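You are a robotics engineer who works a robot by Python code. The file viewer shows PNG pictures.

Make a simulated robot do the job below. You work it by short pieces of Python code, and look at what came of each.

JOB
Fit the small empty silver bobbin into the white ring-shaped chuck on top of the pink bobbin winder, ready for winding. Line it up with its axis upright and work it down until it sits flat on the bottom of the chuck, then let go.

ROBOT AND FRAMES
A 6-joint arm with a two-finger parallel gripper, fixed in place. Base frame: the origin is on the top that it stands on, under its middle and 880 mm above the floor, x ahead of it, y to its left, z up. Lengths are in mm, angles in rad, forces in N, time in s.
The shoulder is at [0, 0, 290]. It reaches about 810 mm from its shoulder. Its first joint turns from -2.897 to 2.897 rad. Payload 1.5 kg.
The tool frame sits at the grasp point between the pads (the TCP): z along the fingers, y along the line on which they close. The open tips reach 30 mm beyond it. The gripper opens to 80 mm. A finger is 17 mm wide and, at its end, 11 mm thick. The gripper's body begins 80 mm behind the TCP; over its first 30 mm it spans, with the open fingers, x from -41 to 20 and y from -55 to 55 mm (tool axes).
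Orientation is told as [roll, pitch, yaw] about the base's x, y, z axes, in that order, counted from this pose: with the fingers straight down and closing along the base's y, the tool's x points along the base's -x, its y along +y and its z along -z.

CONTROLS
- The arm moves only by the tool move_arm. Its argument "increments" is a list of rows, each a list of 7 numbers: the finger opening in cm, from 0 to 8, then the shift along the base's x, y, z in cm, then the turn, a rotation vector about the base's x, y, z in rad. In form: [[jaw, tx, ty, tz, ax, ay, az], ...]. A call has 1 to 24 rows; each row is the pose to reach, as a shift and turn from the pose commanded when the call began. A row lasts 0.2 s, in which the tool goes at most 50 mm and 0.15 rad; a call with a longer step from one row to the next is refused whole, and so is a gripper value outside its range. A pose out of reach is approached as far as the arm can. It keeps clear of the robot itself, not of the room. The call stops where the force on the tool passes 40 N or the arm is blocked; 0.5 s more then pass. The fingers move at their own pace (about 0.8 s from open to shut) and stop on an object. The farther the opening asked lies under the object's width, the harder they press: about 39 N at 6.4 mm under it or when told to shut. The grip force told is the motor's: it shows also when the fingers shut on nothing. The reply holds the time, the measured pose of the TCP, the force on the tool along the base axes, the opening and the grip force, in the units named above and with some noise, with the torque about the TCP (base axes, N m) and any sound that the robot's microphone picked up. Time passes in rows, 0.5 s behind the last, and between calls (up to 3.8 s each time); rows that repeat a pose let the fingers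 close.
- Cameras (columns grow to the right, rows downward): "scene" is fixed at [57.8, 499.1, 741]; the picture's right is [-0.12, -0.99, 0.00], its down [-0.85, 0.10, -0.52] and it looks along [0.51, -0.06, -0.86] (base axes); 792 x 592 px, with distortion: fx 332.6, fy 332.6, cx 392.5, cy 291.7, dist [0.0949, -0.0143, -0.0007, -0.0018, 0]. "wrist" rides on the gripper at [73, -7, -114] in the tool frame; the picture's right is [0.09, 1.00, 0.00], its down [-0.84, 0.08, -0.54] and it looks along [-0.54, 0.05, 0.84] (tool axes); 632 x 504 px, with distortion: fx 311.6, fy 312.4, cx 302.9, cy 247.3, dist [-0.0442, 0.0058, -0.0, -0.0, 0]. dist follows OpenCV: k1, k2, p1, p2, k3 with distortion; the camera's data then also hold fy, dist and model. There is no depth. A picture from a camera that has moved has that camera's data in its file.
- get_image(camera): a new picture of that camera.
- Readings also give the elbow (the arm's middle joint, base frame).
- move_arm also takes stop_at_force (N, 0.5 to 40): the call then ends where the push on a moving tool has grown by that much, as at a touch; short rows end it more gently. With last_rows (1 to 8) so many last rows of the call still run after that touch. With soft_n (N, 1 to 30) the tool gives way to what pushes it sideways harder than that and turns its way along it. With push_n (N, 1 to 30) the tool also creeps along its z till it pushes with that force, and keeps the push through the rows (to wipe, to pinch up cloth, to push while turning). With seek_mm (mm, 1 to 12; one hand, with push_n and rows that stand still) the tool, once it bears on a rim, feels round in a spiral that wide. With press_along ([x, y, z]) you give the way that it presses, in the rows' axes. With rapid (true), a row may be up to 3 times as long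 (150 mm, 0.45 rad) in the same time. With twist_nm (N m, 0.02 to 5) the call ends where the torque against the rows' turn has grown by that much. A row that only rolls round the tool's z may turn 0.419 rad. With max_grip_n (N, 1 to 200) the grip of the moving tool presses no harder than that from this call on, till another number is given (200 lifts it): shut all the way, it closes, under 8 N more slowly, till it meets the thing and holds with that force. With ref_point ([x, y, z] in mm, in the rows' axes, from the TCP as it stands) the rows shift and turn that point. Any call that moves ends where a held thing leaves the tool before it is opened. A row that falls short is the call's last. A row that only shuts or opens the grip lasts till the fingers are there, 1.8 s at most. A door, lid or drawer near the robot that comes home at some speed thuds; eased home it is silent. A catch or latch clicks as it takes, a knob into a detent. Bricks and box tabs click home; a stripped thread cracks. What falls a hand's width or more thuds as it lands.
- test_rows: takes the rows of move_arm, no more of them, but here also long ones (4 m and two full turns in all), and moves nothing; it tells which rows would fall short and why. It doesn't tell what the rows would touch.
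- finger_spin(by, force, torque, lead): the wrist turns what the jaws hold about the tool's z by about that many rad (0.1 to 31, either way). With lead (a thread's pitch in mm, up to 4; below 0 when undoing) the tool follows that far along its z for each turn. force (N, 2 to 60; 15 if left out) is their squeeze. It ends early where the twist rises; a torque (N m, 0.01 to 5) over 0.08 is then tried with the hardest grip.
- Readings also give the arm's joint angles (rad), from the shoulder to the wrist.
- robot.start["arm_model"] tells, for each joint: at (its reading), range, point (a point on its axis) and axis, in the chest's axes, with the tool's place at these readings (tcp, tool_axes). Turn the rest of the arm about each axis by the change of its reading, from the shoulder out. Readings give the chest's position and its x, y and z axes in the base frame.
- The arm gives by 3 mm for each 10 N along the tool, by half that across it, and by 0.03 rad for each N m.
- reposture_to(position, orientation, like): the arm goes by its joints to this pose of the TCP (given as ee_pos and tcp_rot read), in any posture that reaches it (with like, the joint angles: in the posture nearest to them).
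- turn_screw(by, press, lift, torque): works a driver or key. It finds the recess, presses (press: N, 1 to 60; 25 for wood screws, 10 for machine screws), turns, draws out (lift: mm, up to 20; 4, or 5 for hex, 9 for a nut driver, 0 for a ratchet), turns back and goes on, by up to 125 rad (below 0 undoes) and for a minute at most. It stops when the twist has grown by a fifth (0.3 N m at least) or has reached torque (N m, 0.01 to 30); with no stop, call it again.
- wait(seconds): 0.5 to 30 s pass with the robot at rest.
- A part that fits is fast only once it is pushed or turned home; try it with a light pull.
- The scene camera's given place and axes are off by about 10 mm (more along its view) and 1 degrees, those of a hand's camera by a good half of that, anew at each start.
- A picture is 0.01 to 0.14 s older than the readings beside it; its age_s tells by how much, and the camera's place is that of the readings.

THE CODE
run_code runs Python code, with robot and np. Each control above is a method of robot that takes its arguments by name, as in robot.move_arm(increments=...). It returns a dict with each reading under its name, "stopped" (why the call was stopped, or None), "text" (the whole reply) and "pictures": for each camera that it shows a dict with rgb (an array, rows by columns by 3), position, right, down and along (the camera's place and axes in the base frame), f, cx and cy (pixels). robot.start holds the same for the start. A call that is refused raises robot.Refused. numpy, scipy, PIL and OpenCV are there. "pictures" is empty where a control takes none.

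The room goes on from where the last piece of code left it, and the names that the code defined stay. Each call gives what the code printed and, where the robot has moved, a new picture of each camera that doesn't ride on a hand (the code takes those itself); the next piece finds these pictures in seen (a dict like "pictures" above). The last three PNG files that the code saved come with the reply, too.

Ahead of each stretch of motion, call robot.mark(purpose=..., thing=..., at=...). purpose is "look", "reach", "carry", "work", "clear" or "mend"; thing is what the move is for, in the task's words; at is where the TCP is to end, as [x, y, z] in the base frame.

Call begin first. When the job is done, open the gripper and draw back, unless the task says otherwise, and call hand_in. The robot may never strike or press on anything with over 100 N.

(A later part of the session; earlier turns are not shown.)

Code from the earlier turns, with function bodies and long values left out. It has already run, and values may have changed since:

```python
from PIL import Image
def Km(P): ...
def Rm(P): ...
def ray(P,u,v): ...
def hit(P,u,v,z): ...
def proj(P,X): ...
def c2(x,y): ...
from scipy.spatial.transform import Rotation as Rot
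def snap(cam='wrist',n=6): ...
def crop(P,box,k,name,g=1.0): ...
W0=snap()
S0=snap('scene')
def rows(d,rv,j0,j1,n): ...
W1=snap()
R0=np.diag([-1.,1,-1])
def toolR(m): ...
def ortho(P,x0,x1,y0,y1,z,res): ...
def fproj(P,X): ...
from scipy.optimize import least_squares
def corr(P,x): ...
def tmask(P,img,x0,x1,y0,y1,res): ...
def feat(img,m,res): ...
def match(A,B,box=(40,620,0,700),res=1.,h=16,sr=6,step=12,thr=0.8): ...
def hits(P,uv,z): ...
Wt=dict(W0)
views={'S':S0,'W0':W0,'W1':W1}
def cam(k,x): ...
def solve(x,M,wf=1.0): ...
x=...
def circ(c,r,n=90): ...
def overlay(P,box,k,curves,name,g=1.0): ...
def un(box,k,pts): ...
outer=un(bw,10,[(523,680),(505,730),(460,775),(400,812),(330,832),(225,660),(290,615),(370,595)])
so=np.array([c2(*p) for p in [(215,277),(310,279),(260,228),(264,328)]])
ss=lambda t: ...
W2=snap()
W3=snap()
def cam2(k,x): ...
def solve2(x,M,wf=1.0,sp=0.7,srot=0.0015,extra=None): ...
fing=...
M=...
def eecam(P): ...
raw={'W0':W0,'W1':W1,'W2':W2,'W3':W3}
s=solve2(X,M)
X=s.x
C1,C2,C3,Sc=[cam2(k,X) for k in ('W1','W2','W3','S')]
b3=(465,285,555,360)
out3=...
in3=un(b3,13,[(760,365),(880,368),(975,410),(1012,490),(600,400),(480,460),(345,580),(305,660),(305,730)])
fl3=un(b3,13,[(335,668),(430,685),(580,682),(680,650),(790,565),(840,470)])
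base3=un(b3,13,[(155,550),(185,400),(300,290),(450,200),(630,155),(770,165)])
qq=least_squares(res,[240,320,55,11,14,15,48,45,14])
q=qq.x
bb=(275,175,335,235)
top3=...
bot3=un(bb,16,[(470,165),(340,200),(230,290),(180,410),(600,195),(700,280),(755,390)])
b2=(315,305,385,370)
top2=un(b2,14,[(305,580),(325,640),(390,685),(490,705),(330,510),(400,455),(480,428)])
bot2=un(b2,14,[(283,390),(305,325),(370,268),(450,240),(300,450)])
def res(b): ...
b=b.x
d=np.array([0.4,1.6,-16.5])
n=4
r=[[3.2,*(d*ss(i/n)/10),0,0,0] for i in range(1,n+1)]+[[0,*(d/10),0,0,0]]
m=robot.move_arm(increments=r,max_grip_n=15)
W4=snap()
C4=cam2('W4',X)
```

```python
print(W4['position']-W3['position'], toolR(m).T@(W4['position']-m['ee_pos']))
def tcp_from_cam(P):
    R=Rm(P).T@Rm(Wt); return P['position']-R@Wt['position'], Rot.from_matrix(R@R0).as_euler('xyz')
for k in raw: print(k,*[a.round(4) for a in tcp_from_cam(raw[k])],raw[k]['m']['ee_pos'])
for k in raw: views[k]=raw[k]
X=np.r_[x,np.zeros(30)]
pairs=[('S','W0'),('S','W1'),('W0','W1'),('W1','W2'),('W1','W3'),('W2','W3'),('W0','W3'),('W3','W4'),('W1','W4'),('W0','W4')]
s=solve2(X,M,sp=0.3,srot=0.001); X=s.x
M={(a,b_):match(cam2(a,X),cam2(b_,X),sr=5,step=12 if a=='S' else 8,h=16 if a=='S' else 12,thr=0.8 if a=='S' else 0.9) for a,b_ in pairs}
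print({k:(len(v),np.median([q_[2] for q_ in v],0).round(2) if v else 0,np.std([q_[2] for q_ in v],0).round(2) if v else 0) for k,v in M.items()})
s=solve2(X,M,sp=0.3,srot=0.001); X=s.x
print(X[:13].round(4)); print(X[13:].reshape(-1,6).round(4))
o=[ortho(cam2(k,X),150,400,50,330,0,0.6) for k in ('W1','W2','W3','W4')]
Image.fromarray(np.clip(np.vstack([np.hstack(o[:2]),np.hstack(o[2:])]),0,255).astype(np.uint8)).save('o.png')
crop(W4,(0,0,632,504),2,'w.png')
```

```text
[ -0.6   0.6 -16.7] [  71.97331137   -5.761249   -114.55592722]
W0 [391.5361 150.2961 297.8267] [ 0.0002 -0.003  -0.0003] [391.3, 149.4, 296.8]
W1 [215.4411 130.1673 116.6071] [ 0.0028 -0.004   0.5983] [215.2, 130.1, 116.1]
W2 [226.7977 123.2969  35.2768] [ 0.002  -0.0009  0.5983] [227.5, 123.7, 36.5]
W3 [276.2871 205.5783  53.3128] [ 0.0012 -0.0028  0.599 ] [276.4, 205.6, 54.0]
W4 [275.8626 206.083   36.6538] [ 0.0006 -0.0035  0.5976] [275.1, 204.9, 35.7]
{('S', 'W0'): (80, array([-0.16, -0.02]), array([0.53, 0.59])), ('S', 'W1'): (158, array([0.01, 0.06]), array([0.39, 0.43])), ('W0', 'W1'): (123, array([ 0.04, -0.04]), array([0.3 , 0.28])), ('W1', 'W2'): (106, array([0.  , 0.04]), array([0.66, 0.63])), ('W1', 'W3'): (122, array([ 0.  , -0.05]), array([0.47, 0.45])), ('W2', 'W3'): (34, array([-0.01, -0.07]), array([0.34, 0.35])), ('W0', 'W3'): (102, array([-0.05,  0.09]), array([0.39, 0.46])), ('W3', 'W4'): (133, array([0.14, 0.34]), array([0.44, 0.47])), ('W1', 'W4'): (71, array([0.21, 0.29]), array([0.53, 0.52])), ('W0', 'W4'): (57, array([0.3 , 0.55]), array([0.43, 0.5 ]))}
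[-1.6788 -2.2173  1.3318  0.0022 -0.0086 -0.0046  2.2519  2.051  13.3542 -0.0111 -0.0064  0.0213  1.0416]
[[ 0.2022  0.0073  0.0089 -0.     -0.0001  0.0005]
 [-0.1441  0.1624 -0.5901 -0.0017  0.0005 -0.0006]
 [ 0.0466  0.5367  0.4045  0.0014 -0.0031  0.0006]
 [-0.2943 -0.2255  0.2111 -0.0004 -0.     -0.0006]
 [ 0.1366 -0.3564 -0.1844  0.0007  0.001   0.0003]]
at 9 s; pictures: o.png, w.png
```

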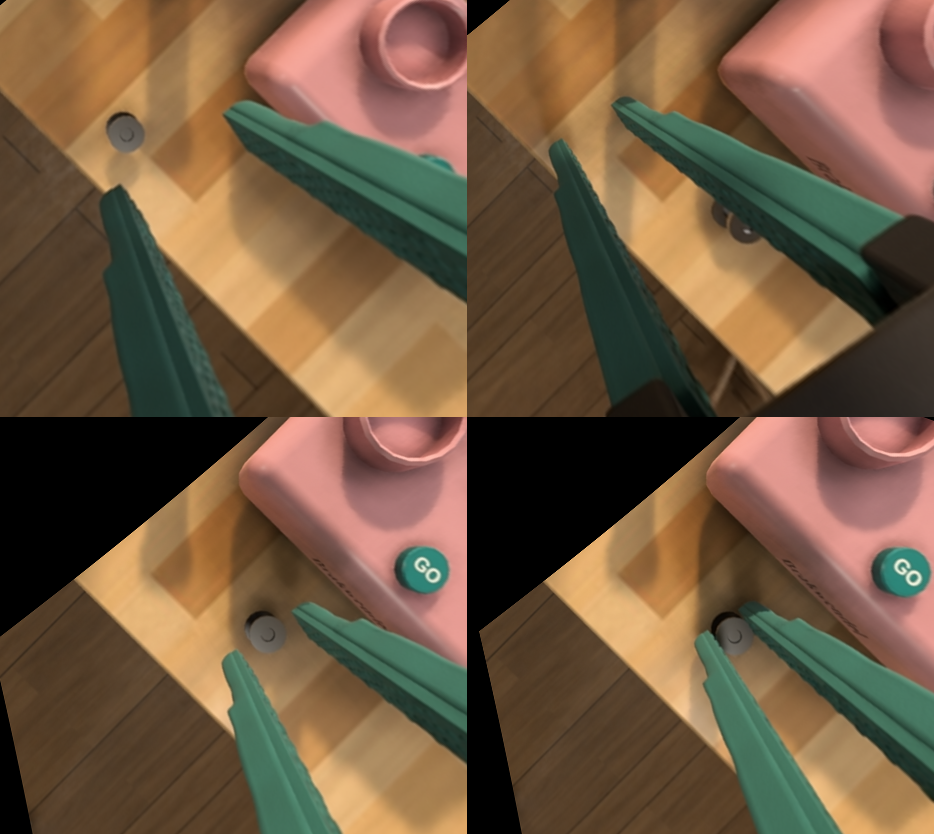

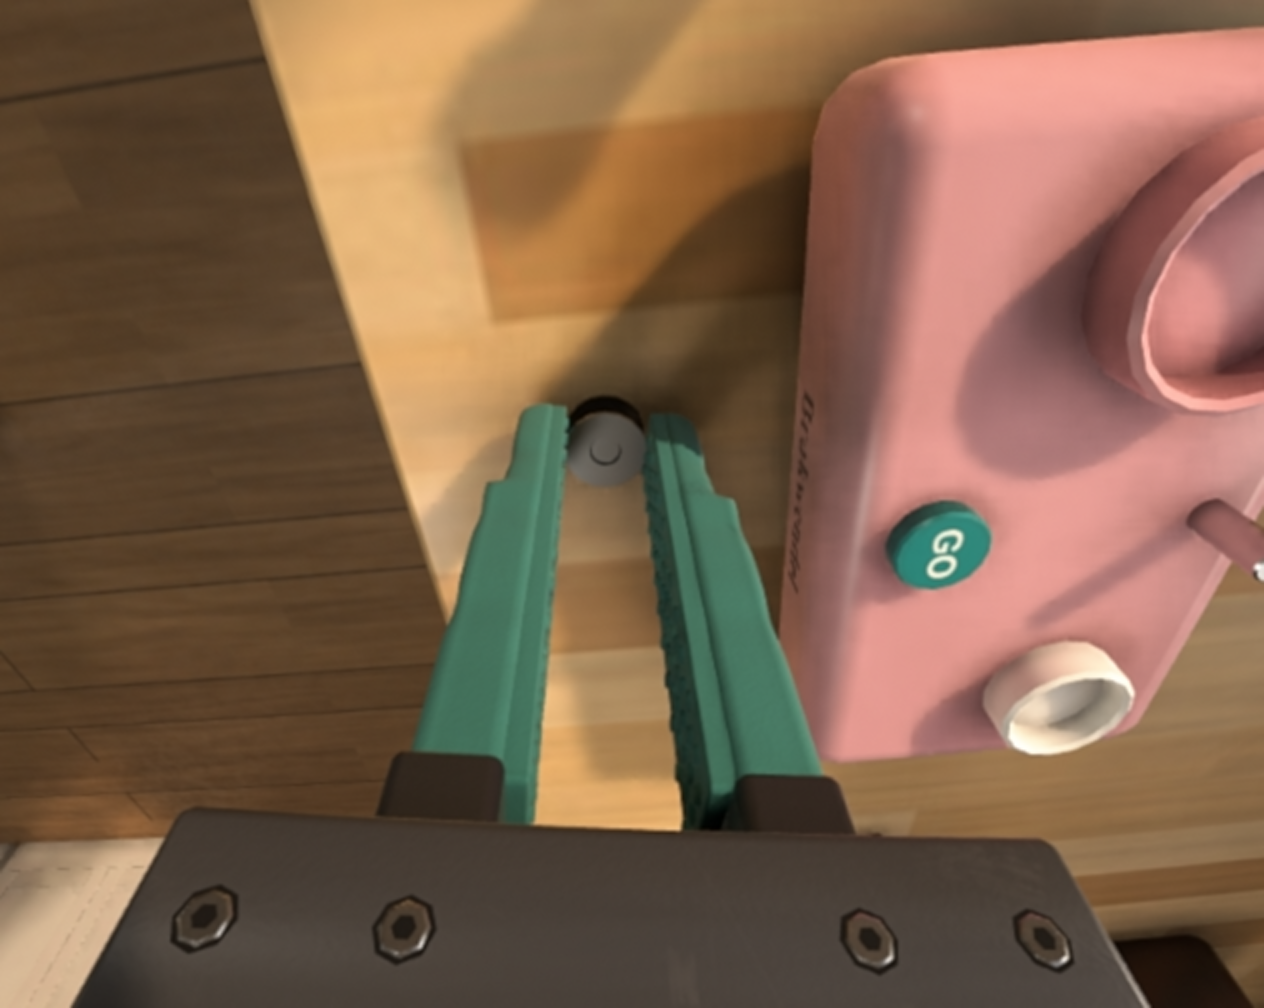

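```python
C1,C3,C4,Sc=[cam2(k,X) for k in ('W1','W3','W4','S')]
def res(q):
    c=q[:2]; z=q[2]; N=lambda P,uv,z:np.linalg.norm(hits(P,uv,z)[:,:2]-c,axis=1)
    return np.concatenate([N(C3,in3,z)-q[3],N(C3,out3,z)-q[4],.5*(N(C1,outer,z)-q[4]),.5*(N(Sc,so,z)-q[5]),N(C3,fl3,q[6])-11.5,N(C3,base3,q[7])-q[8]])
q=least_squares(res,q).x; print(q.round(2))
cur=tcp_from_cam(W4)[0]
bc=hits(C4,un((245,170),10,[(580,548)]),11.1)[0]; print('bobbin rel',bc-cur)
tgt=np.array([q[0]-(bc-cur)[0],q[1]-(bc-cur)[1],100.]); d=tgt-cur; print(tgt)
n=14; r=[]
for i in range(1,n+1):
    t=i/n; a=ss((t-0.25)/0.68); z=(d[2]+14)*ss(t/0.45)-14*ss((t-0.68)/0.32)
    r.append([0,d[0]*a/10,d[1]*a/10,z/10,0,0,0])
print((np.array(r)[:,1:4]*10+cur).round(0))
robot.mark(purpose='carry',thing='silver bobbin',at=list(tgt))
m=robot.move_arm(increments=r); print(m['text'])
W5=snap(); W5['m']=m; raw['W5']=views['W5']=W5
C5=cam2('W5',X); print(tcp_from_cam(W5))
crop(W5,(0,0,632,504),2,'w.png')
overlay(C5,(245,155,365,255),10,[circ(q[:3],q[3]),circ(q[:3],q[4])],'c.png',1.0)
```

```text
[243.02 322.45  55.66  13.7   15.69  16.32  50.39  46.29  15.73]
bobbin rel [  0.28415405   0.02047346 -25.55378404]
[242.73528215 322.42850843 100.        ]
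[[276. 206.  42.]
 [276. 206.  55.]
 [276. 206.  73.]
 [276. 207.  91.]
 [274. 214. 105.]
 [270. 226. 113.]
 [266. 242. 114.]
 [261. 259. 114.]
 [255. 278. 114.]
 [251. 295. 114.]
 [247. 309. 110.]
 [244. 319. 106.]
 [243. 322. 102.]
 [243. 322. 100.]]
t: 11.7
ee_pos: [243.0, 321.8, 100.9]
tcp_rot: [0.002, -0.006, 0.598]
wrist_force: [0.1, -0.4, 0.7]
wrist_torque: [0.0, 0.02, -0.03]
gripper_width: 19.3
gripper_force: 14.7
joint angles: [-0.925, 0.611, 0.0, 1.819, -0.213, 0.82, 0.11]
elbow: [119.1, 157.5, 521.2]
joints allow a turn about the tool's z of: [2.793, -3.142]
chest position: [0.1, -0.2, 290.6]
chest axes: [[1.0, 0.0, 0.0], [0.0, 1.0, 0.0], [0.0, 0.0, 1.0]]
(array([242.087268  , 323.25911276,  98.99825363]), array([-0.00015514, -0.00671158,  0.5982456 ]))
at 12 s; pictures: scene, w.png, c.png
```

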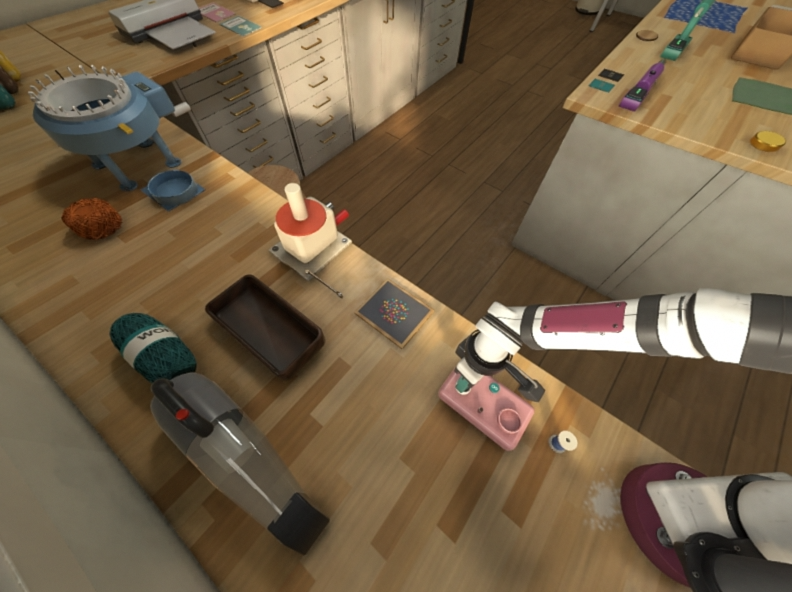

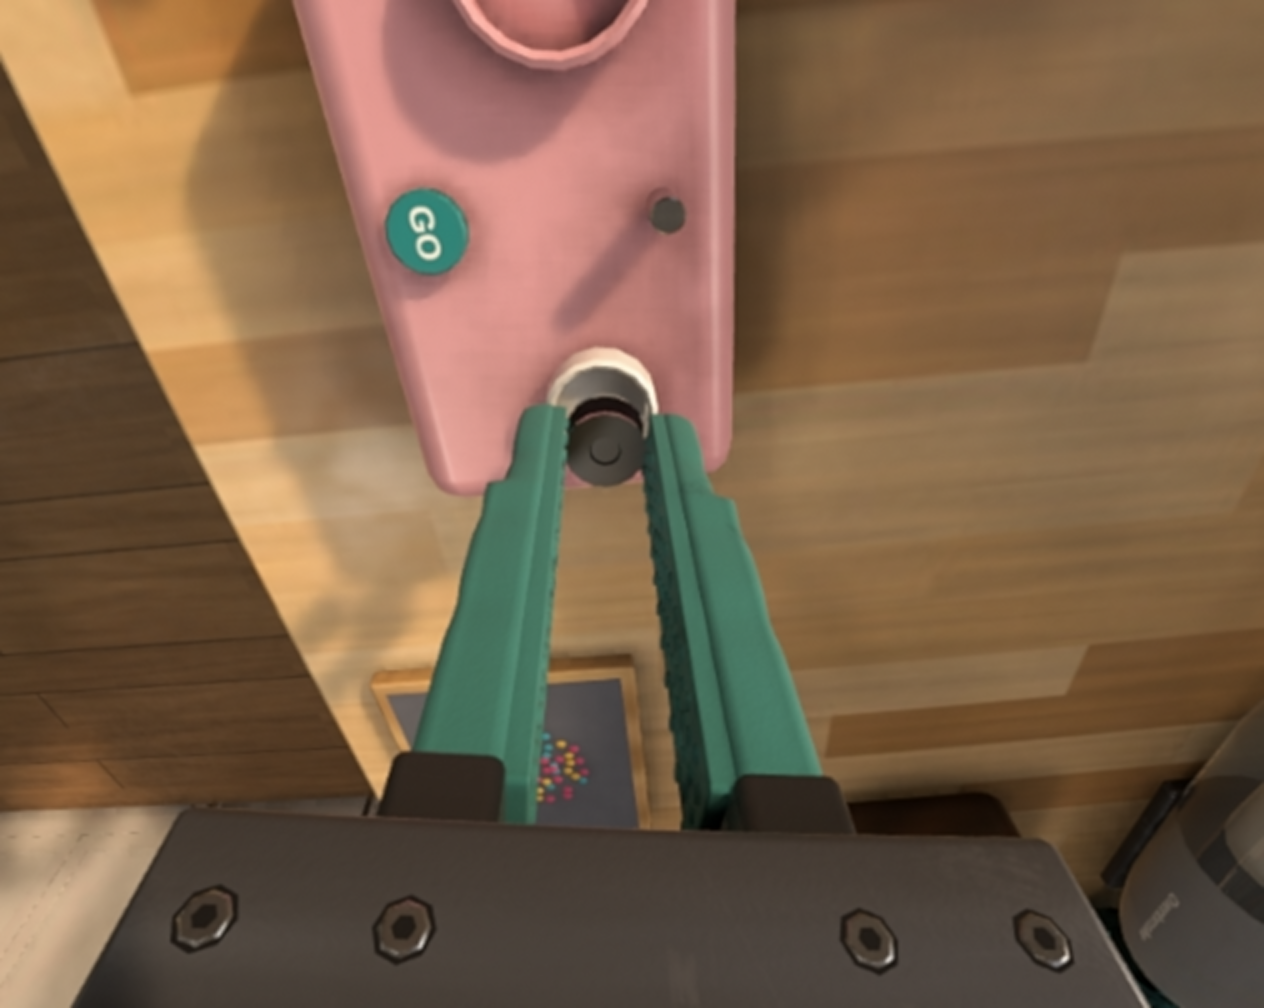

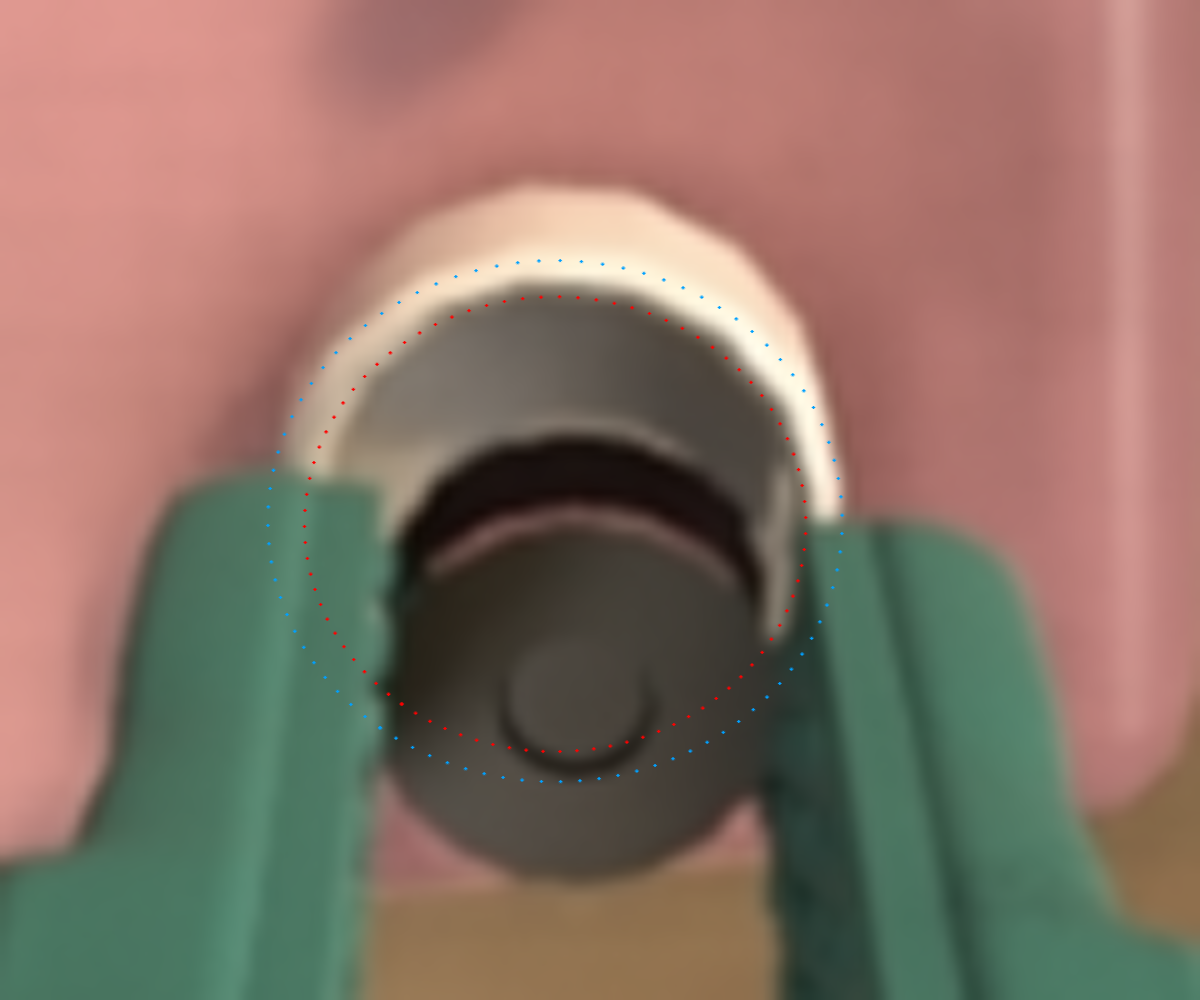

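```python
b5=(245,155)
in5=un(b5,10,[(328,470),(350,400),(400,345),(470,300),(560,287),(640,295),(720,335),(780,400),(810,500)])
out5=un(b5,10,[(280,460),(843,505)])
base5=un(b5,10,[(425,215),(525,183),(635,188),(735,240),(800,315),(335,300)])
top5=un(b5,10,[(395,780),(440,838),(510,873),(580,882),(660,868),(740,810),(440,575),(500,540),(580,522),(660,540),(730,585)])
bot5=un(b5,10,[(420,505),(480,455),(575,432),(660,450),(720,490),(752,545)])
def fitc(P,uv,z,r=None):
    p=hits(P,uv,z)[:,:2]
    f=lambda c:np.linalg.norm(p-c[:2],axis=1)-(r if r else c[2])
    s=least_squares(f,[243,322,12]); return s.x.round(2),round(np.std(s.fun),2)
zt=tcp_from_cam(W5)[0][2]
print('rim',fitc(C5,in5,55.7),fitc(C5,in5,55.7,13.3),'base',fitc(C5,base5,46.3,15.6))
print('top',fitc(C5,top5,zt-25.5),'bot',fitc(C5,bot5,zt-35.6,10.2))
print(hits(C5,out5,55.7))
```

```text
rim (array([241.79, 322.24,  13.26]), np.float64(0.08)) (array([241.83, 322.27,  12.  ]), np.float64(0.09)) base (array([242.02, 322.21,  12.  ]), np.float64(0.13))
top (array([243.12, 323.98,  10.2 ]), np.float64(0.07)) bot (array([242.99, 323.71,  12.  ]), np.float64(0.09))
[[249.02542988 308.2129147   55.7       ]
 [231.74432227 333.49905292  55.7       ]]
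at 12 s; pictures: none, as the robot has not moved
```

```python
zs=[1.5,4,6.5,8.5,10,11,12,12.8,13.5,14.2,14.9,15.5,16]
r=[[0,-0.10*min(1,(i+1)/2),-0.13*min(1,(i+1)/2),-z/10,0,0,0] for i,z in enumerate(zs)]
robot.mark(purpose='carry',thing='silver bobbin into the white chuck',at=[241.1,322.0,86])
m=robot.move_arm(increments=r,stop_at_force=3); print(m['text'])
W6=snap(); W6['m']=m; raw['W6']=views['W6']=W6
C6=cam2('W6',X); print(tcp_from_cam(W6))
overlay(C6,(245,165,365,265),10,[circ([241.9,322.2,55.7],13.3),circ([241.9,322.2,46.3],15.6)],'c.png',0.85)
```

```text
t: 14.7
ee_pos: [242.2, 321.0, 87.9]
tcp_rot: [0.0, -0.006, 0.598]
wrist_force: [-0.1, -0.1, 0.9]
wrist_torque: [0.01, -0.02, -0.02]
gripper_width: 19.2
gripper_force: 15.3
joint angles: [-0.925, 0.641, 0.0, 1.829, -0.201, 0.773, 0.126]
elbow: [123.3, 162.3, 513.3]
joints allow a turn about the tool's z of: [2.793, -3.142]
chest position: [0.1, -0.2, 290.6]
chest axes: [[1.0, 0.0, 0.0], [0.0, 1.0, 0.0], [0.0, 0.0, 1.0]]
stopped in row 13: the force on the tool changed by as much as was asked; the commanded pose now lies on the row's line, as far along as the tool got
(array([241.74667818, 321.89142317,  85.84412372]), array([-0.00036285, -0.00609865,  0.59807586]))
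at 15 s; pictures: scene, c.png
```

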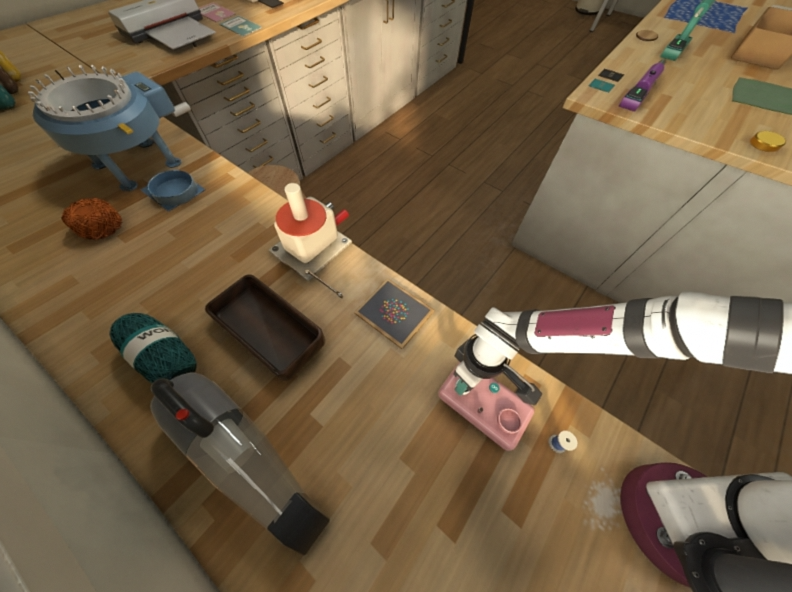

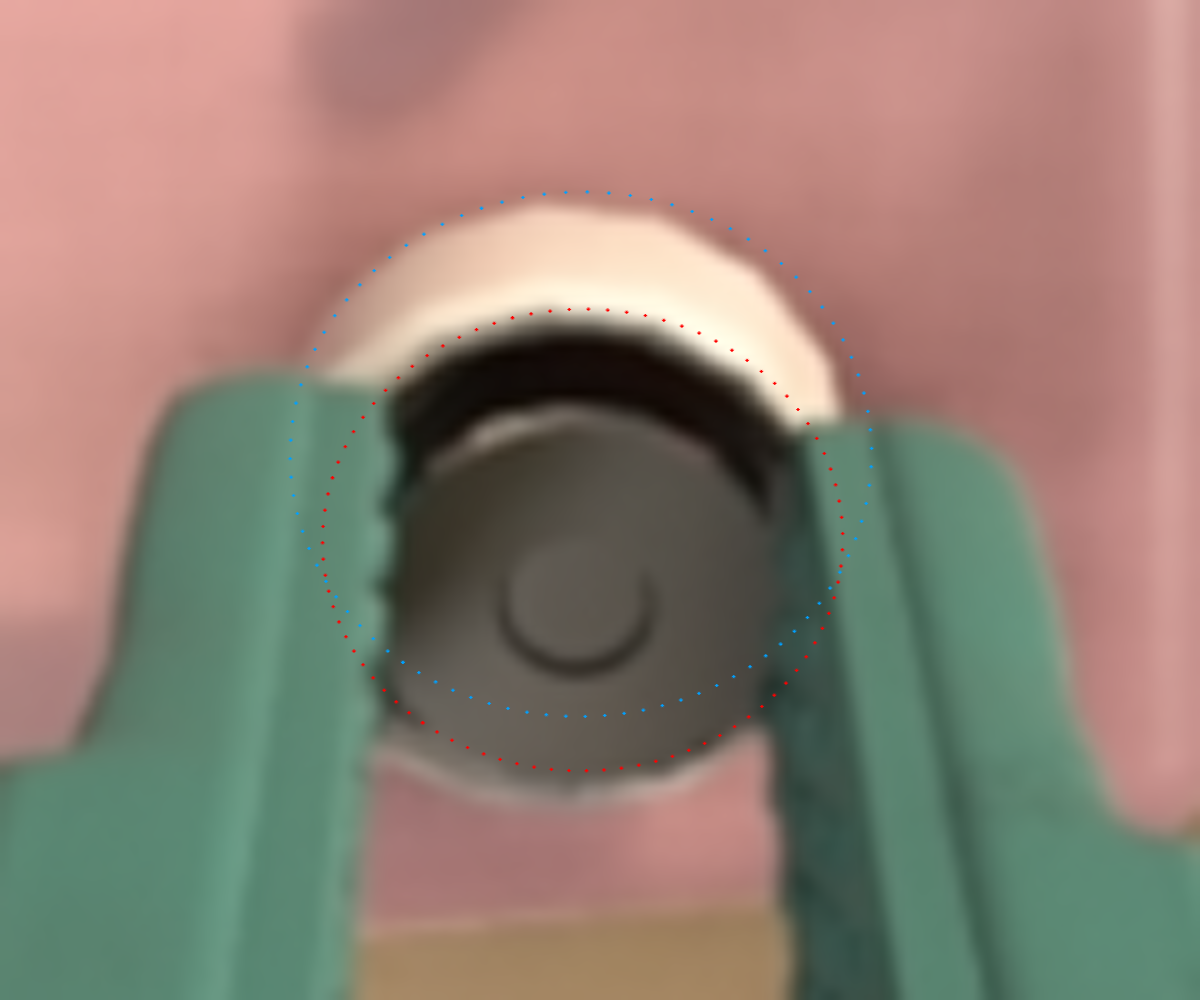

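```python
robot.mark(purpose='clear',thing='silver bobbin',at=[241.7,321.9,86])
m=robot.move_arm(increments=[[3.4,0,0,0,0,0,0]]); print(m['text'])
W7=snap(); W7['m']=m; raw['W7']=views['W7']=W7
C7=cam2('W7',X); print(tcp_from_cam(W7))
crop(W7,(245,165,365,265),10,'c.png',0.8)
```

```text
t: 15.7
ee_pos: [243.2, 320.9, 86.8]
tcp_rot: [0.0, -0.006, 0.598]
wrist_force: [-0.6, -0.3, -0.7]
mean force: [0.22, -0.17, -0.11]
wrist_torque: [-0.01, 0.0, 0.02]
gripper_width: 33.9
gripper_force: 0.0
joint angles: [-0.925, 0.639, 0.0, 1.833, -0.199, 0.771, 0.124]
elbow: [123.3, 162.3, 513.3]
joints allow a turn about the tool's z of: [2.793, -3.142]
chest position: [0.1, -0.2, 290.6]
chest axes: [[1.0, 0.0, 0.0], [0.0, 1.0, 0.0], [0.0, 0.0, 1.0]]
(array([241.1550984 , 321.10297038,  86.63361242]), array([ 0.00058325, -0.0085873 ,  0.5993836 ]))
at 16 s; pictures: scene, c.png
```

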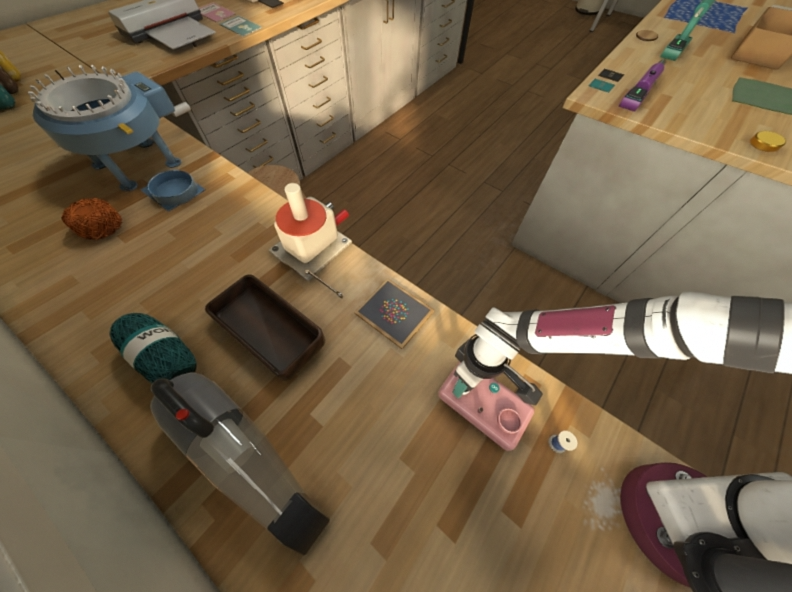

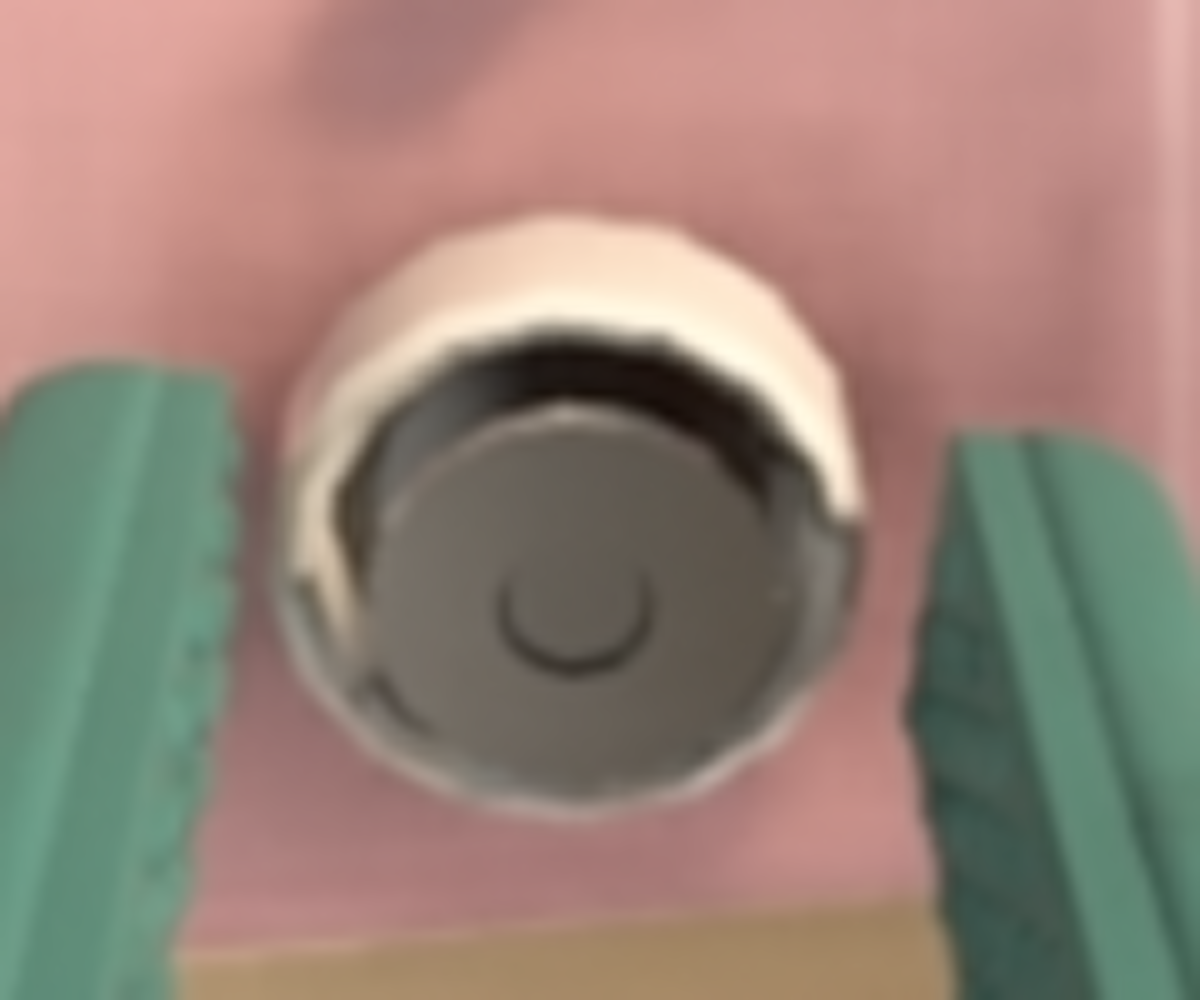

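```python
d=np.array([22,-90,50.]); n=10
r=[[3.4,d[0]*ss((i/n-0.25)/0.75)/10,d[1]*ss((i/n-0.25)/0.75)/10,d[2]*ss(i/n/0.5)/10,0,0,0] for i in range(1,n+1)]
robot.mark(purpose='clear',thing='silver bobbin',at=[264,231,137])
m=robot.move_arm(increments=r); print(m['text'])
W8=snap(); W8['m']=m; raw['W8']=views['W8']=W8; S8=snap('scene')
C8=cam2('W8',X); c=[242.3,322.2]
u=fproj(C8,np.array([*c,55.]))[0].astype(int); b8=(u[0]-40,u[1]-35,u[0]+40,u[1]+35); print(b8)
crop(W8,b8,14,'a.png',0.85)
overlay(C8,b8,14,[circ([*c,55.7],13.3),circ([*c,46.3],15.6),circ([*c,61.2],10.2),circ([*c,51],10.2)],'b.png',0.85)
Image.fromarray(np.vstack([crop(P,(420,345,620,470),5,None) for P in (S0,S8)])).save('c.png')
```

```text
t: 18.2
ee_pos: [262.3, 231.2, 137.2]
tcp_rot: [0.001, -0.003, 0.601]
wrist_force: [-0.1, 0.7, 0.0]
wrist_torque: [-0.02, 0.04, 0.01]
gripper_width: 33.9
gripper_force: 0.0
joint angles: [-0.719, 0.401, 0.0, 2.03, -0.213, 0.824, -0.096]
elbow: [109.3, 95.1, 557.0]
joints allow a turn about the tool's z of: [2.967, -2.793]
chest position: [0.1, -0.2, 290.6]
chest axes: [[1.0, 0.0, 0.0], [0.0, 1.0, 0.0], [0.0, 0.0, 1.0]]
(np.int64(375), np.int64(201), np.int64(455), np.int64(271))
at 18 s; pictures: scene, a.png, b.png, c.png
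```

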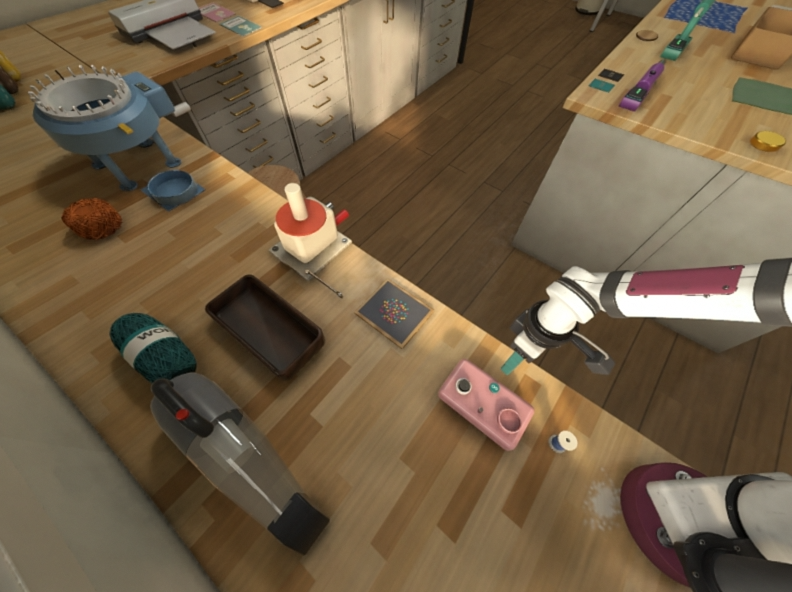

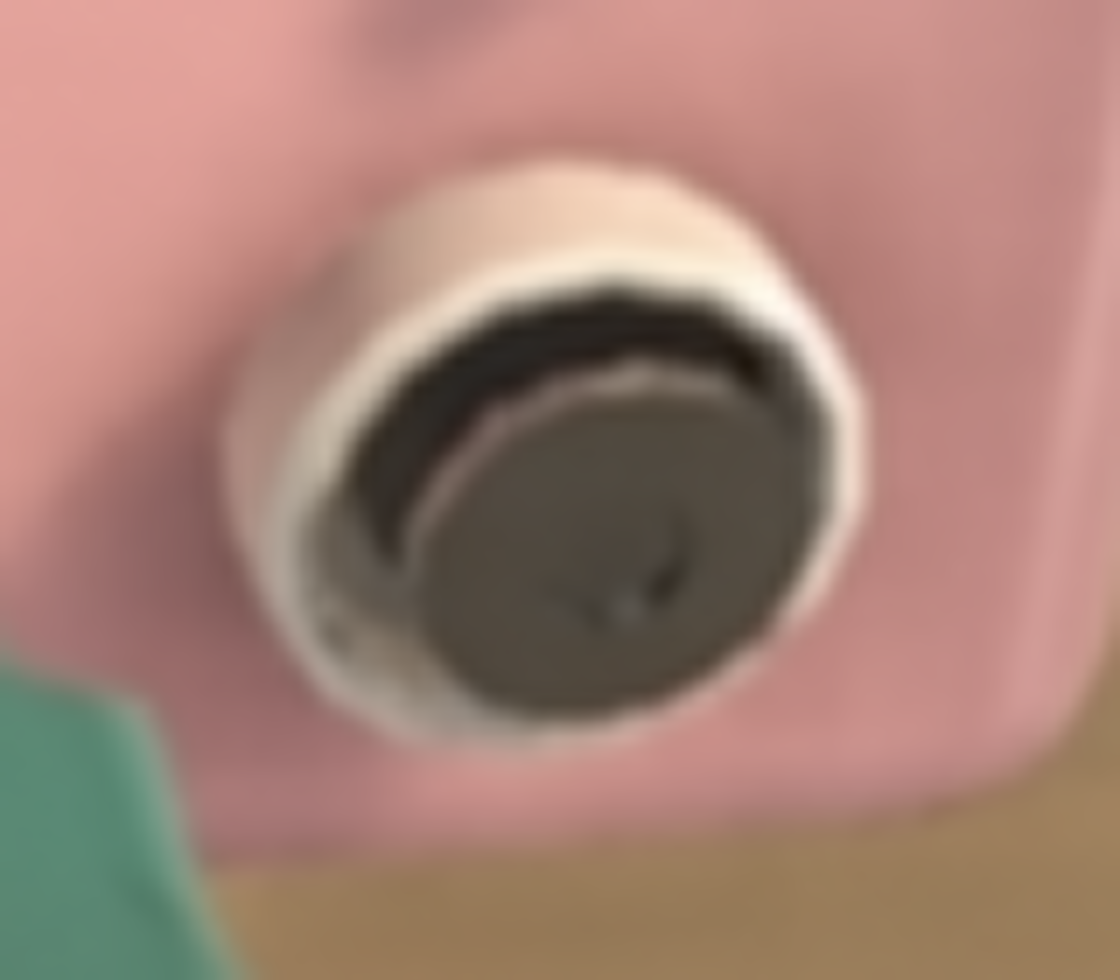

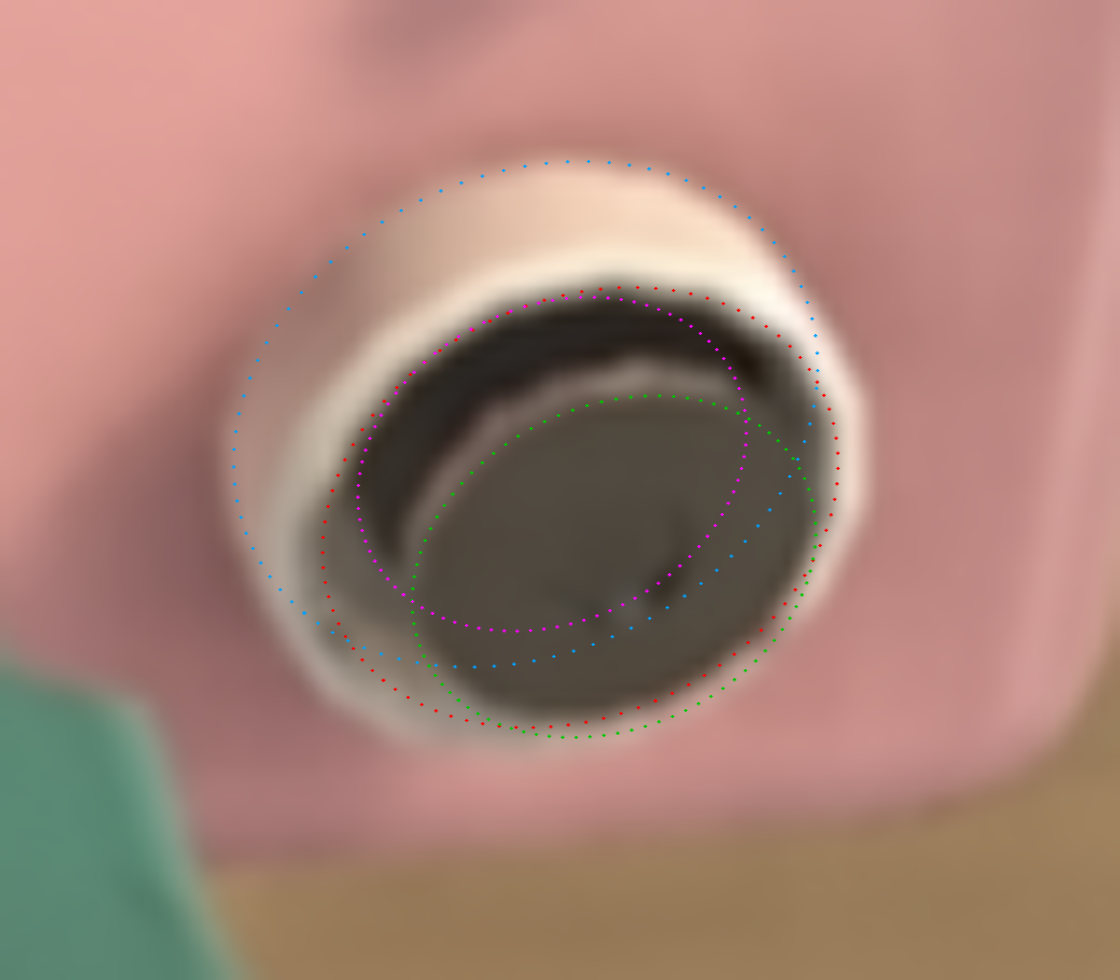

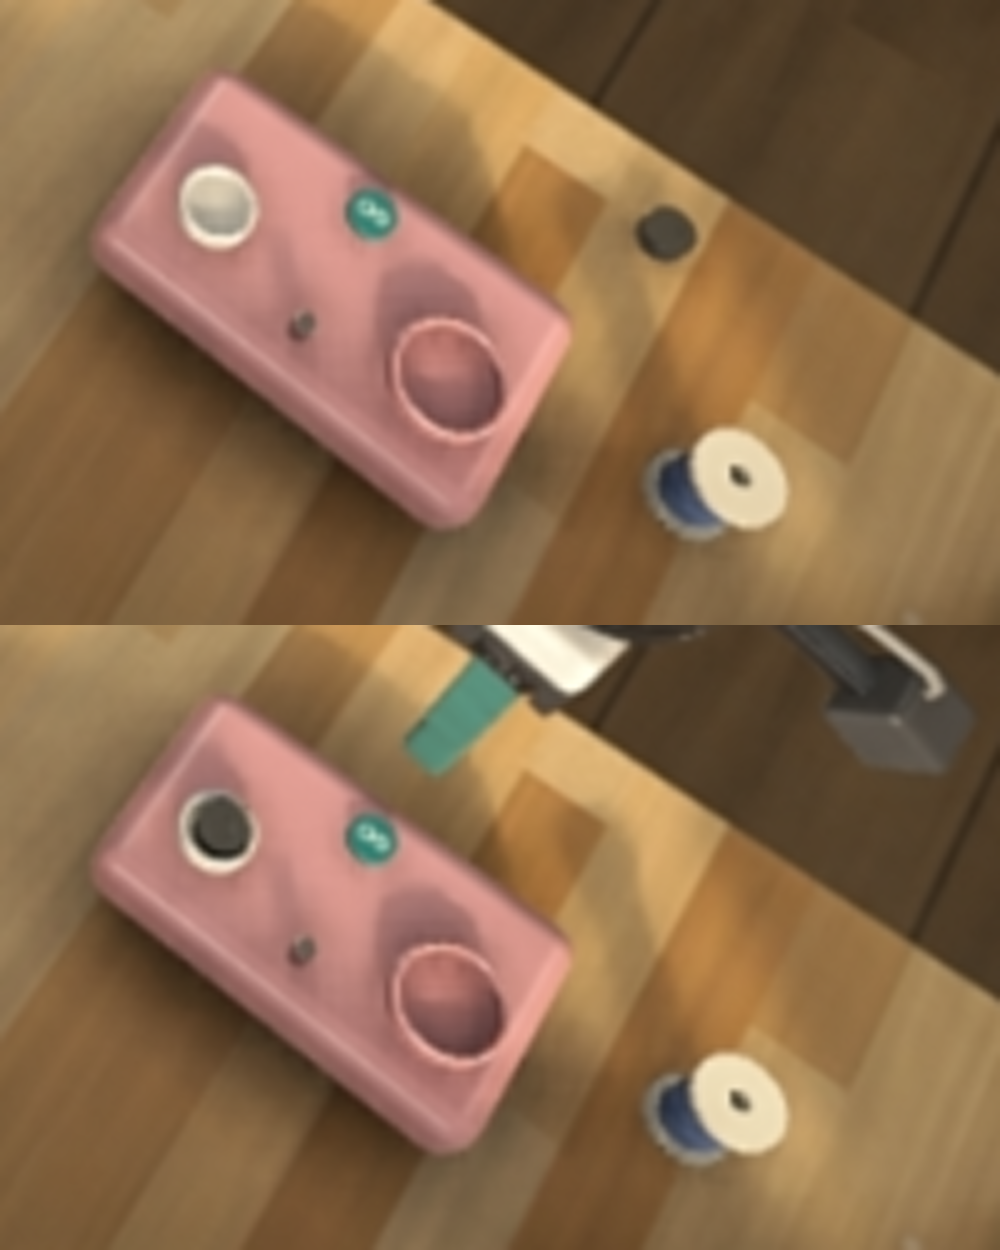

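Request:
hand_in()

```text
Handed in.
```

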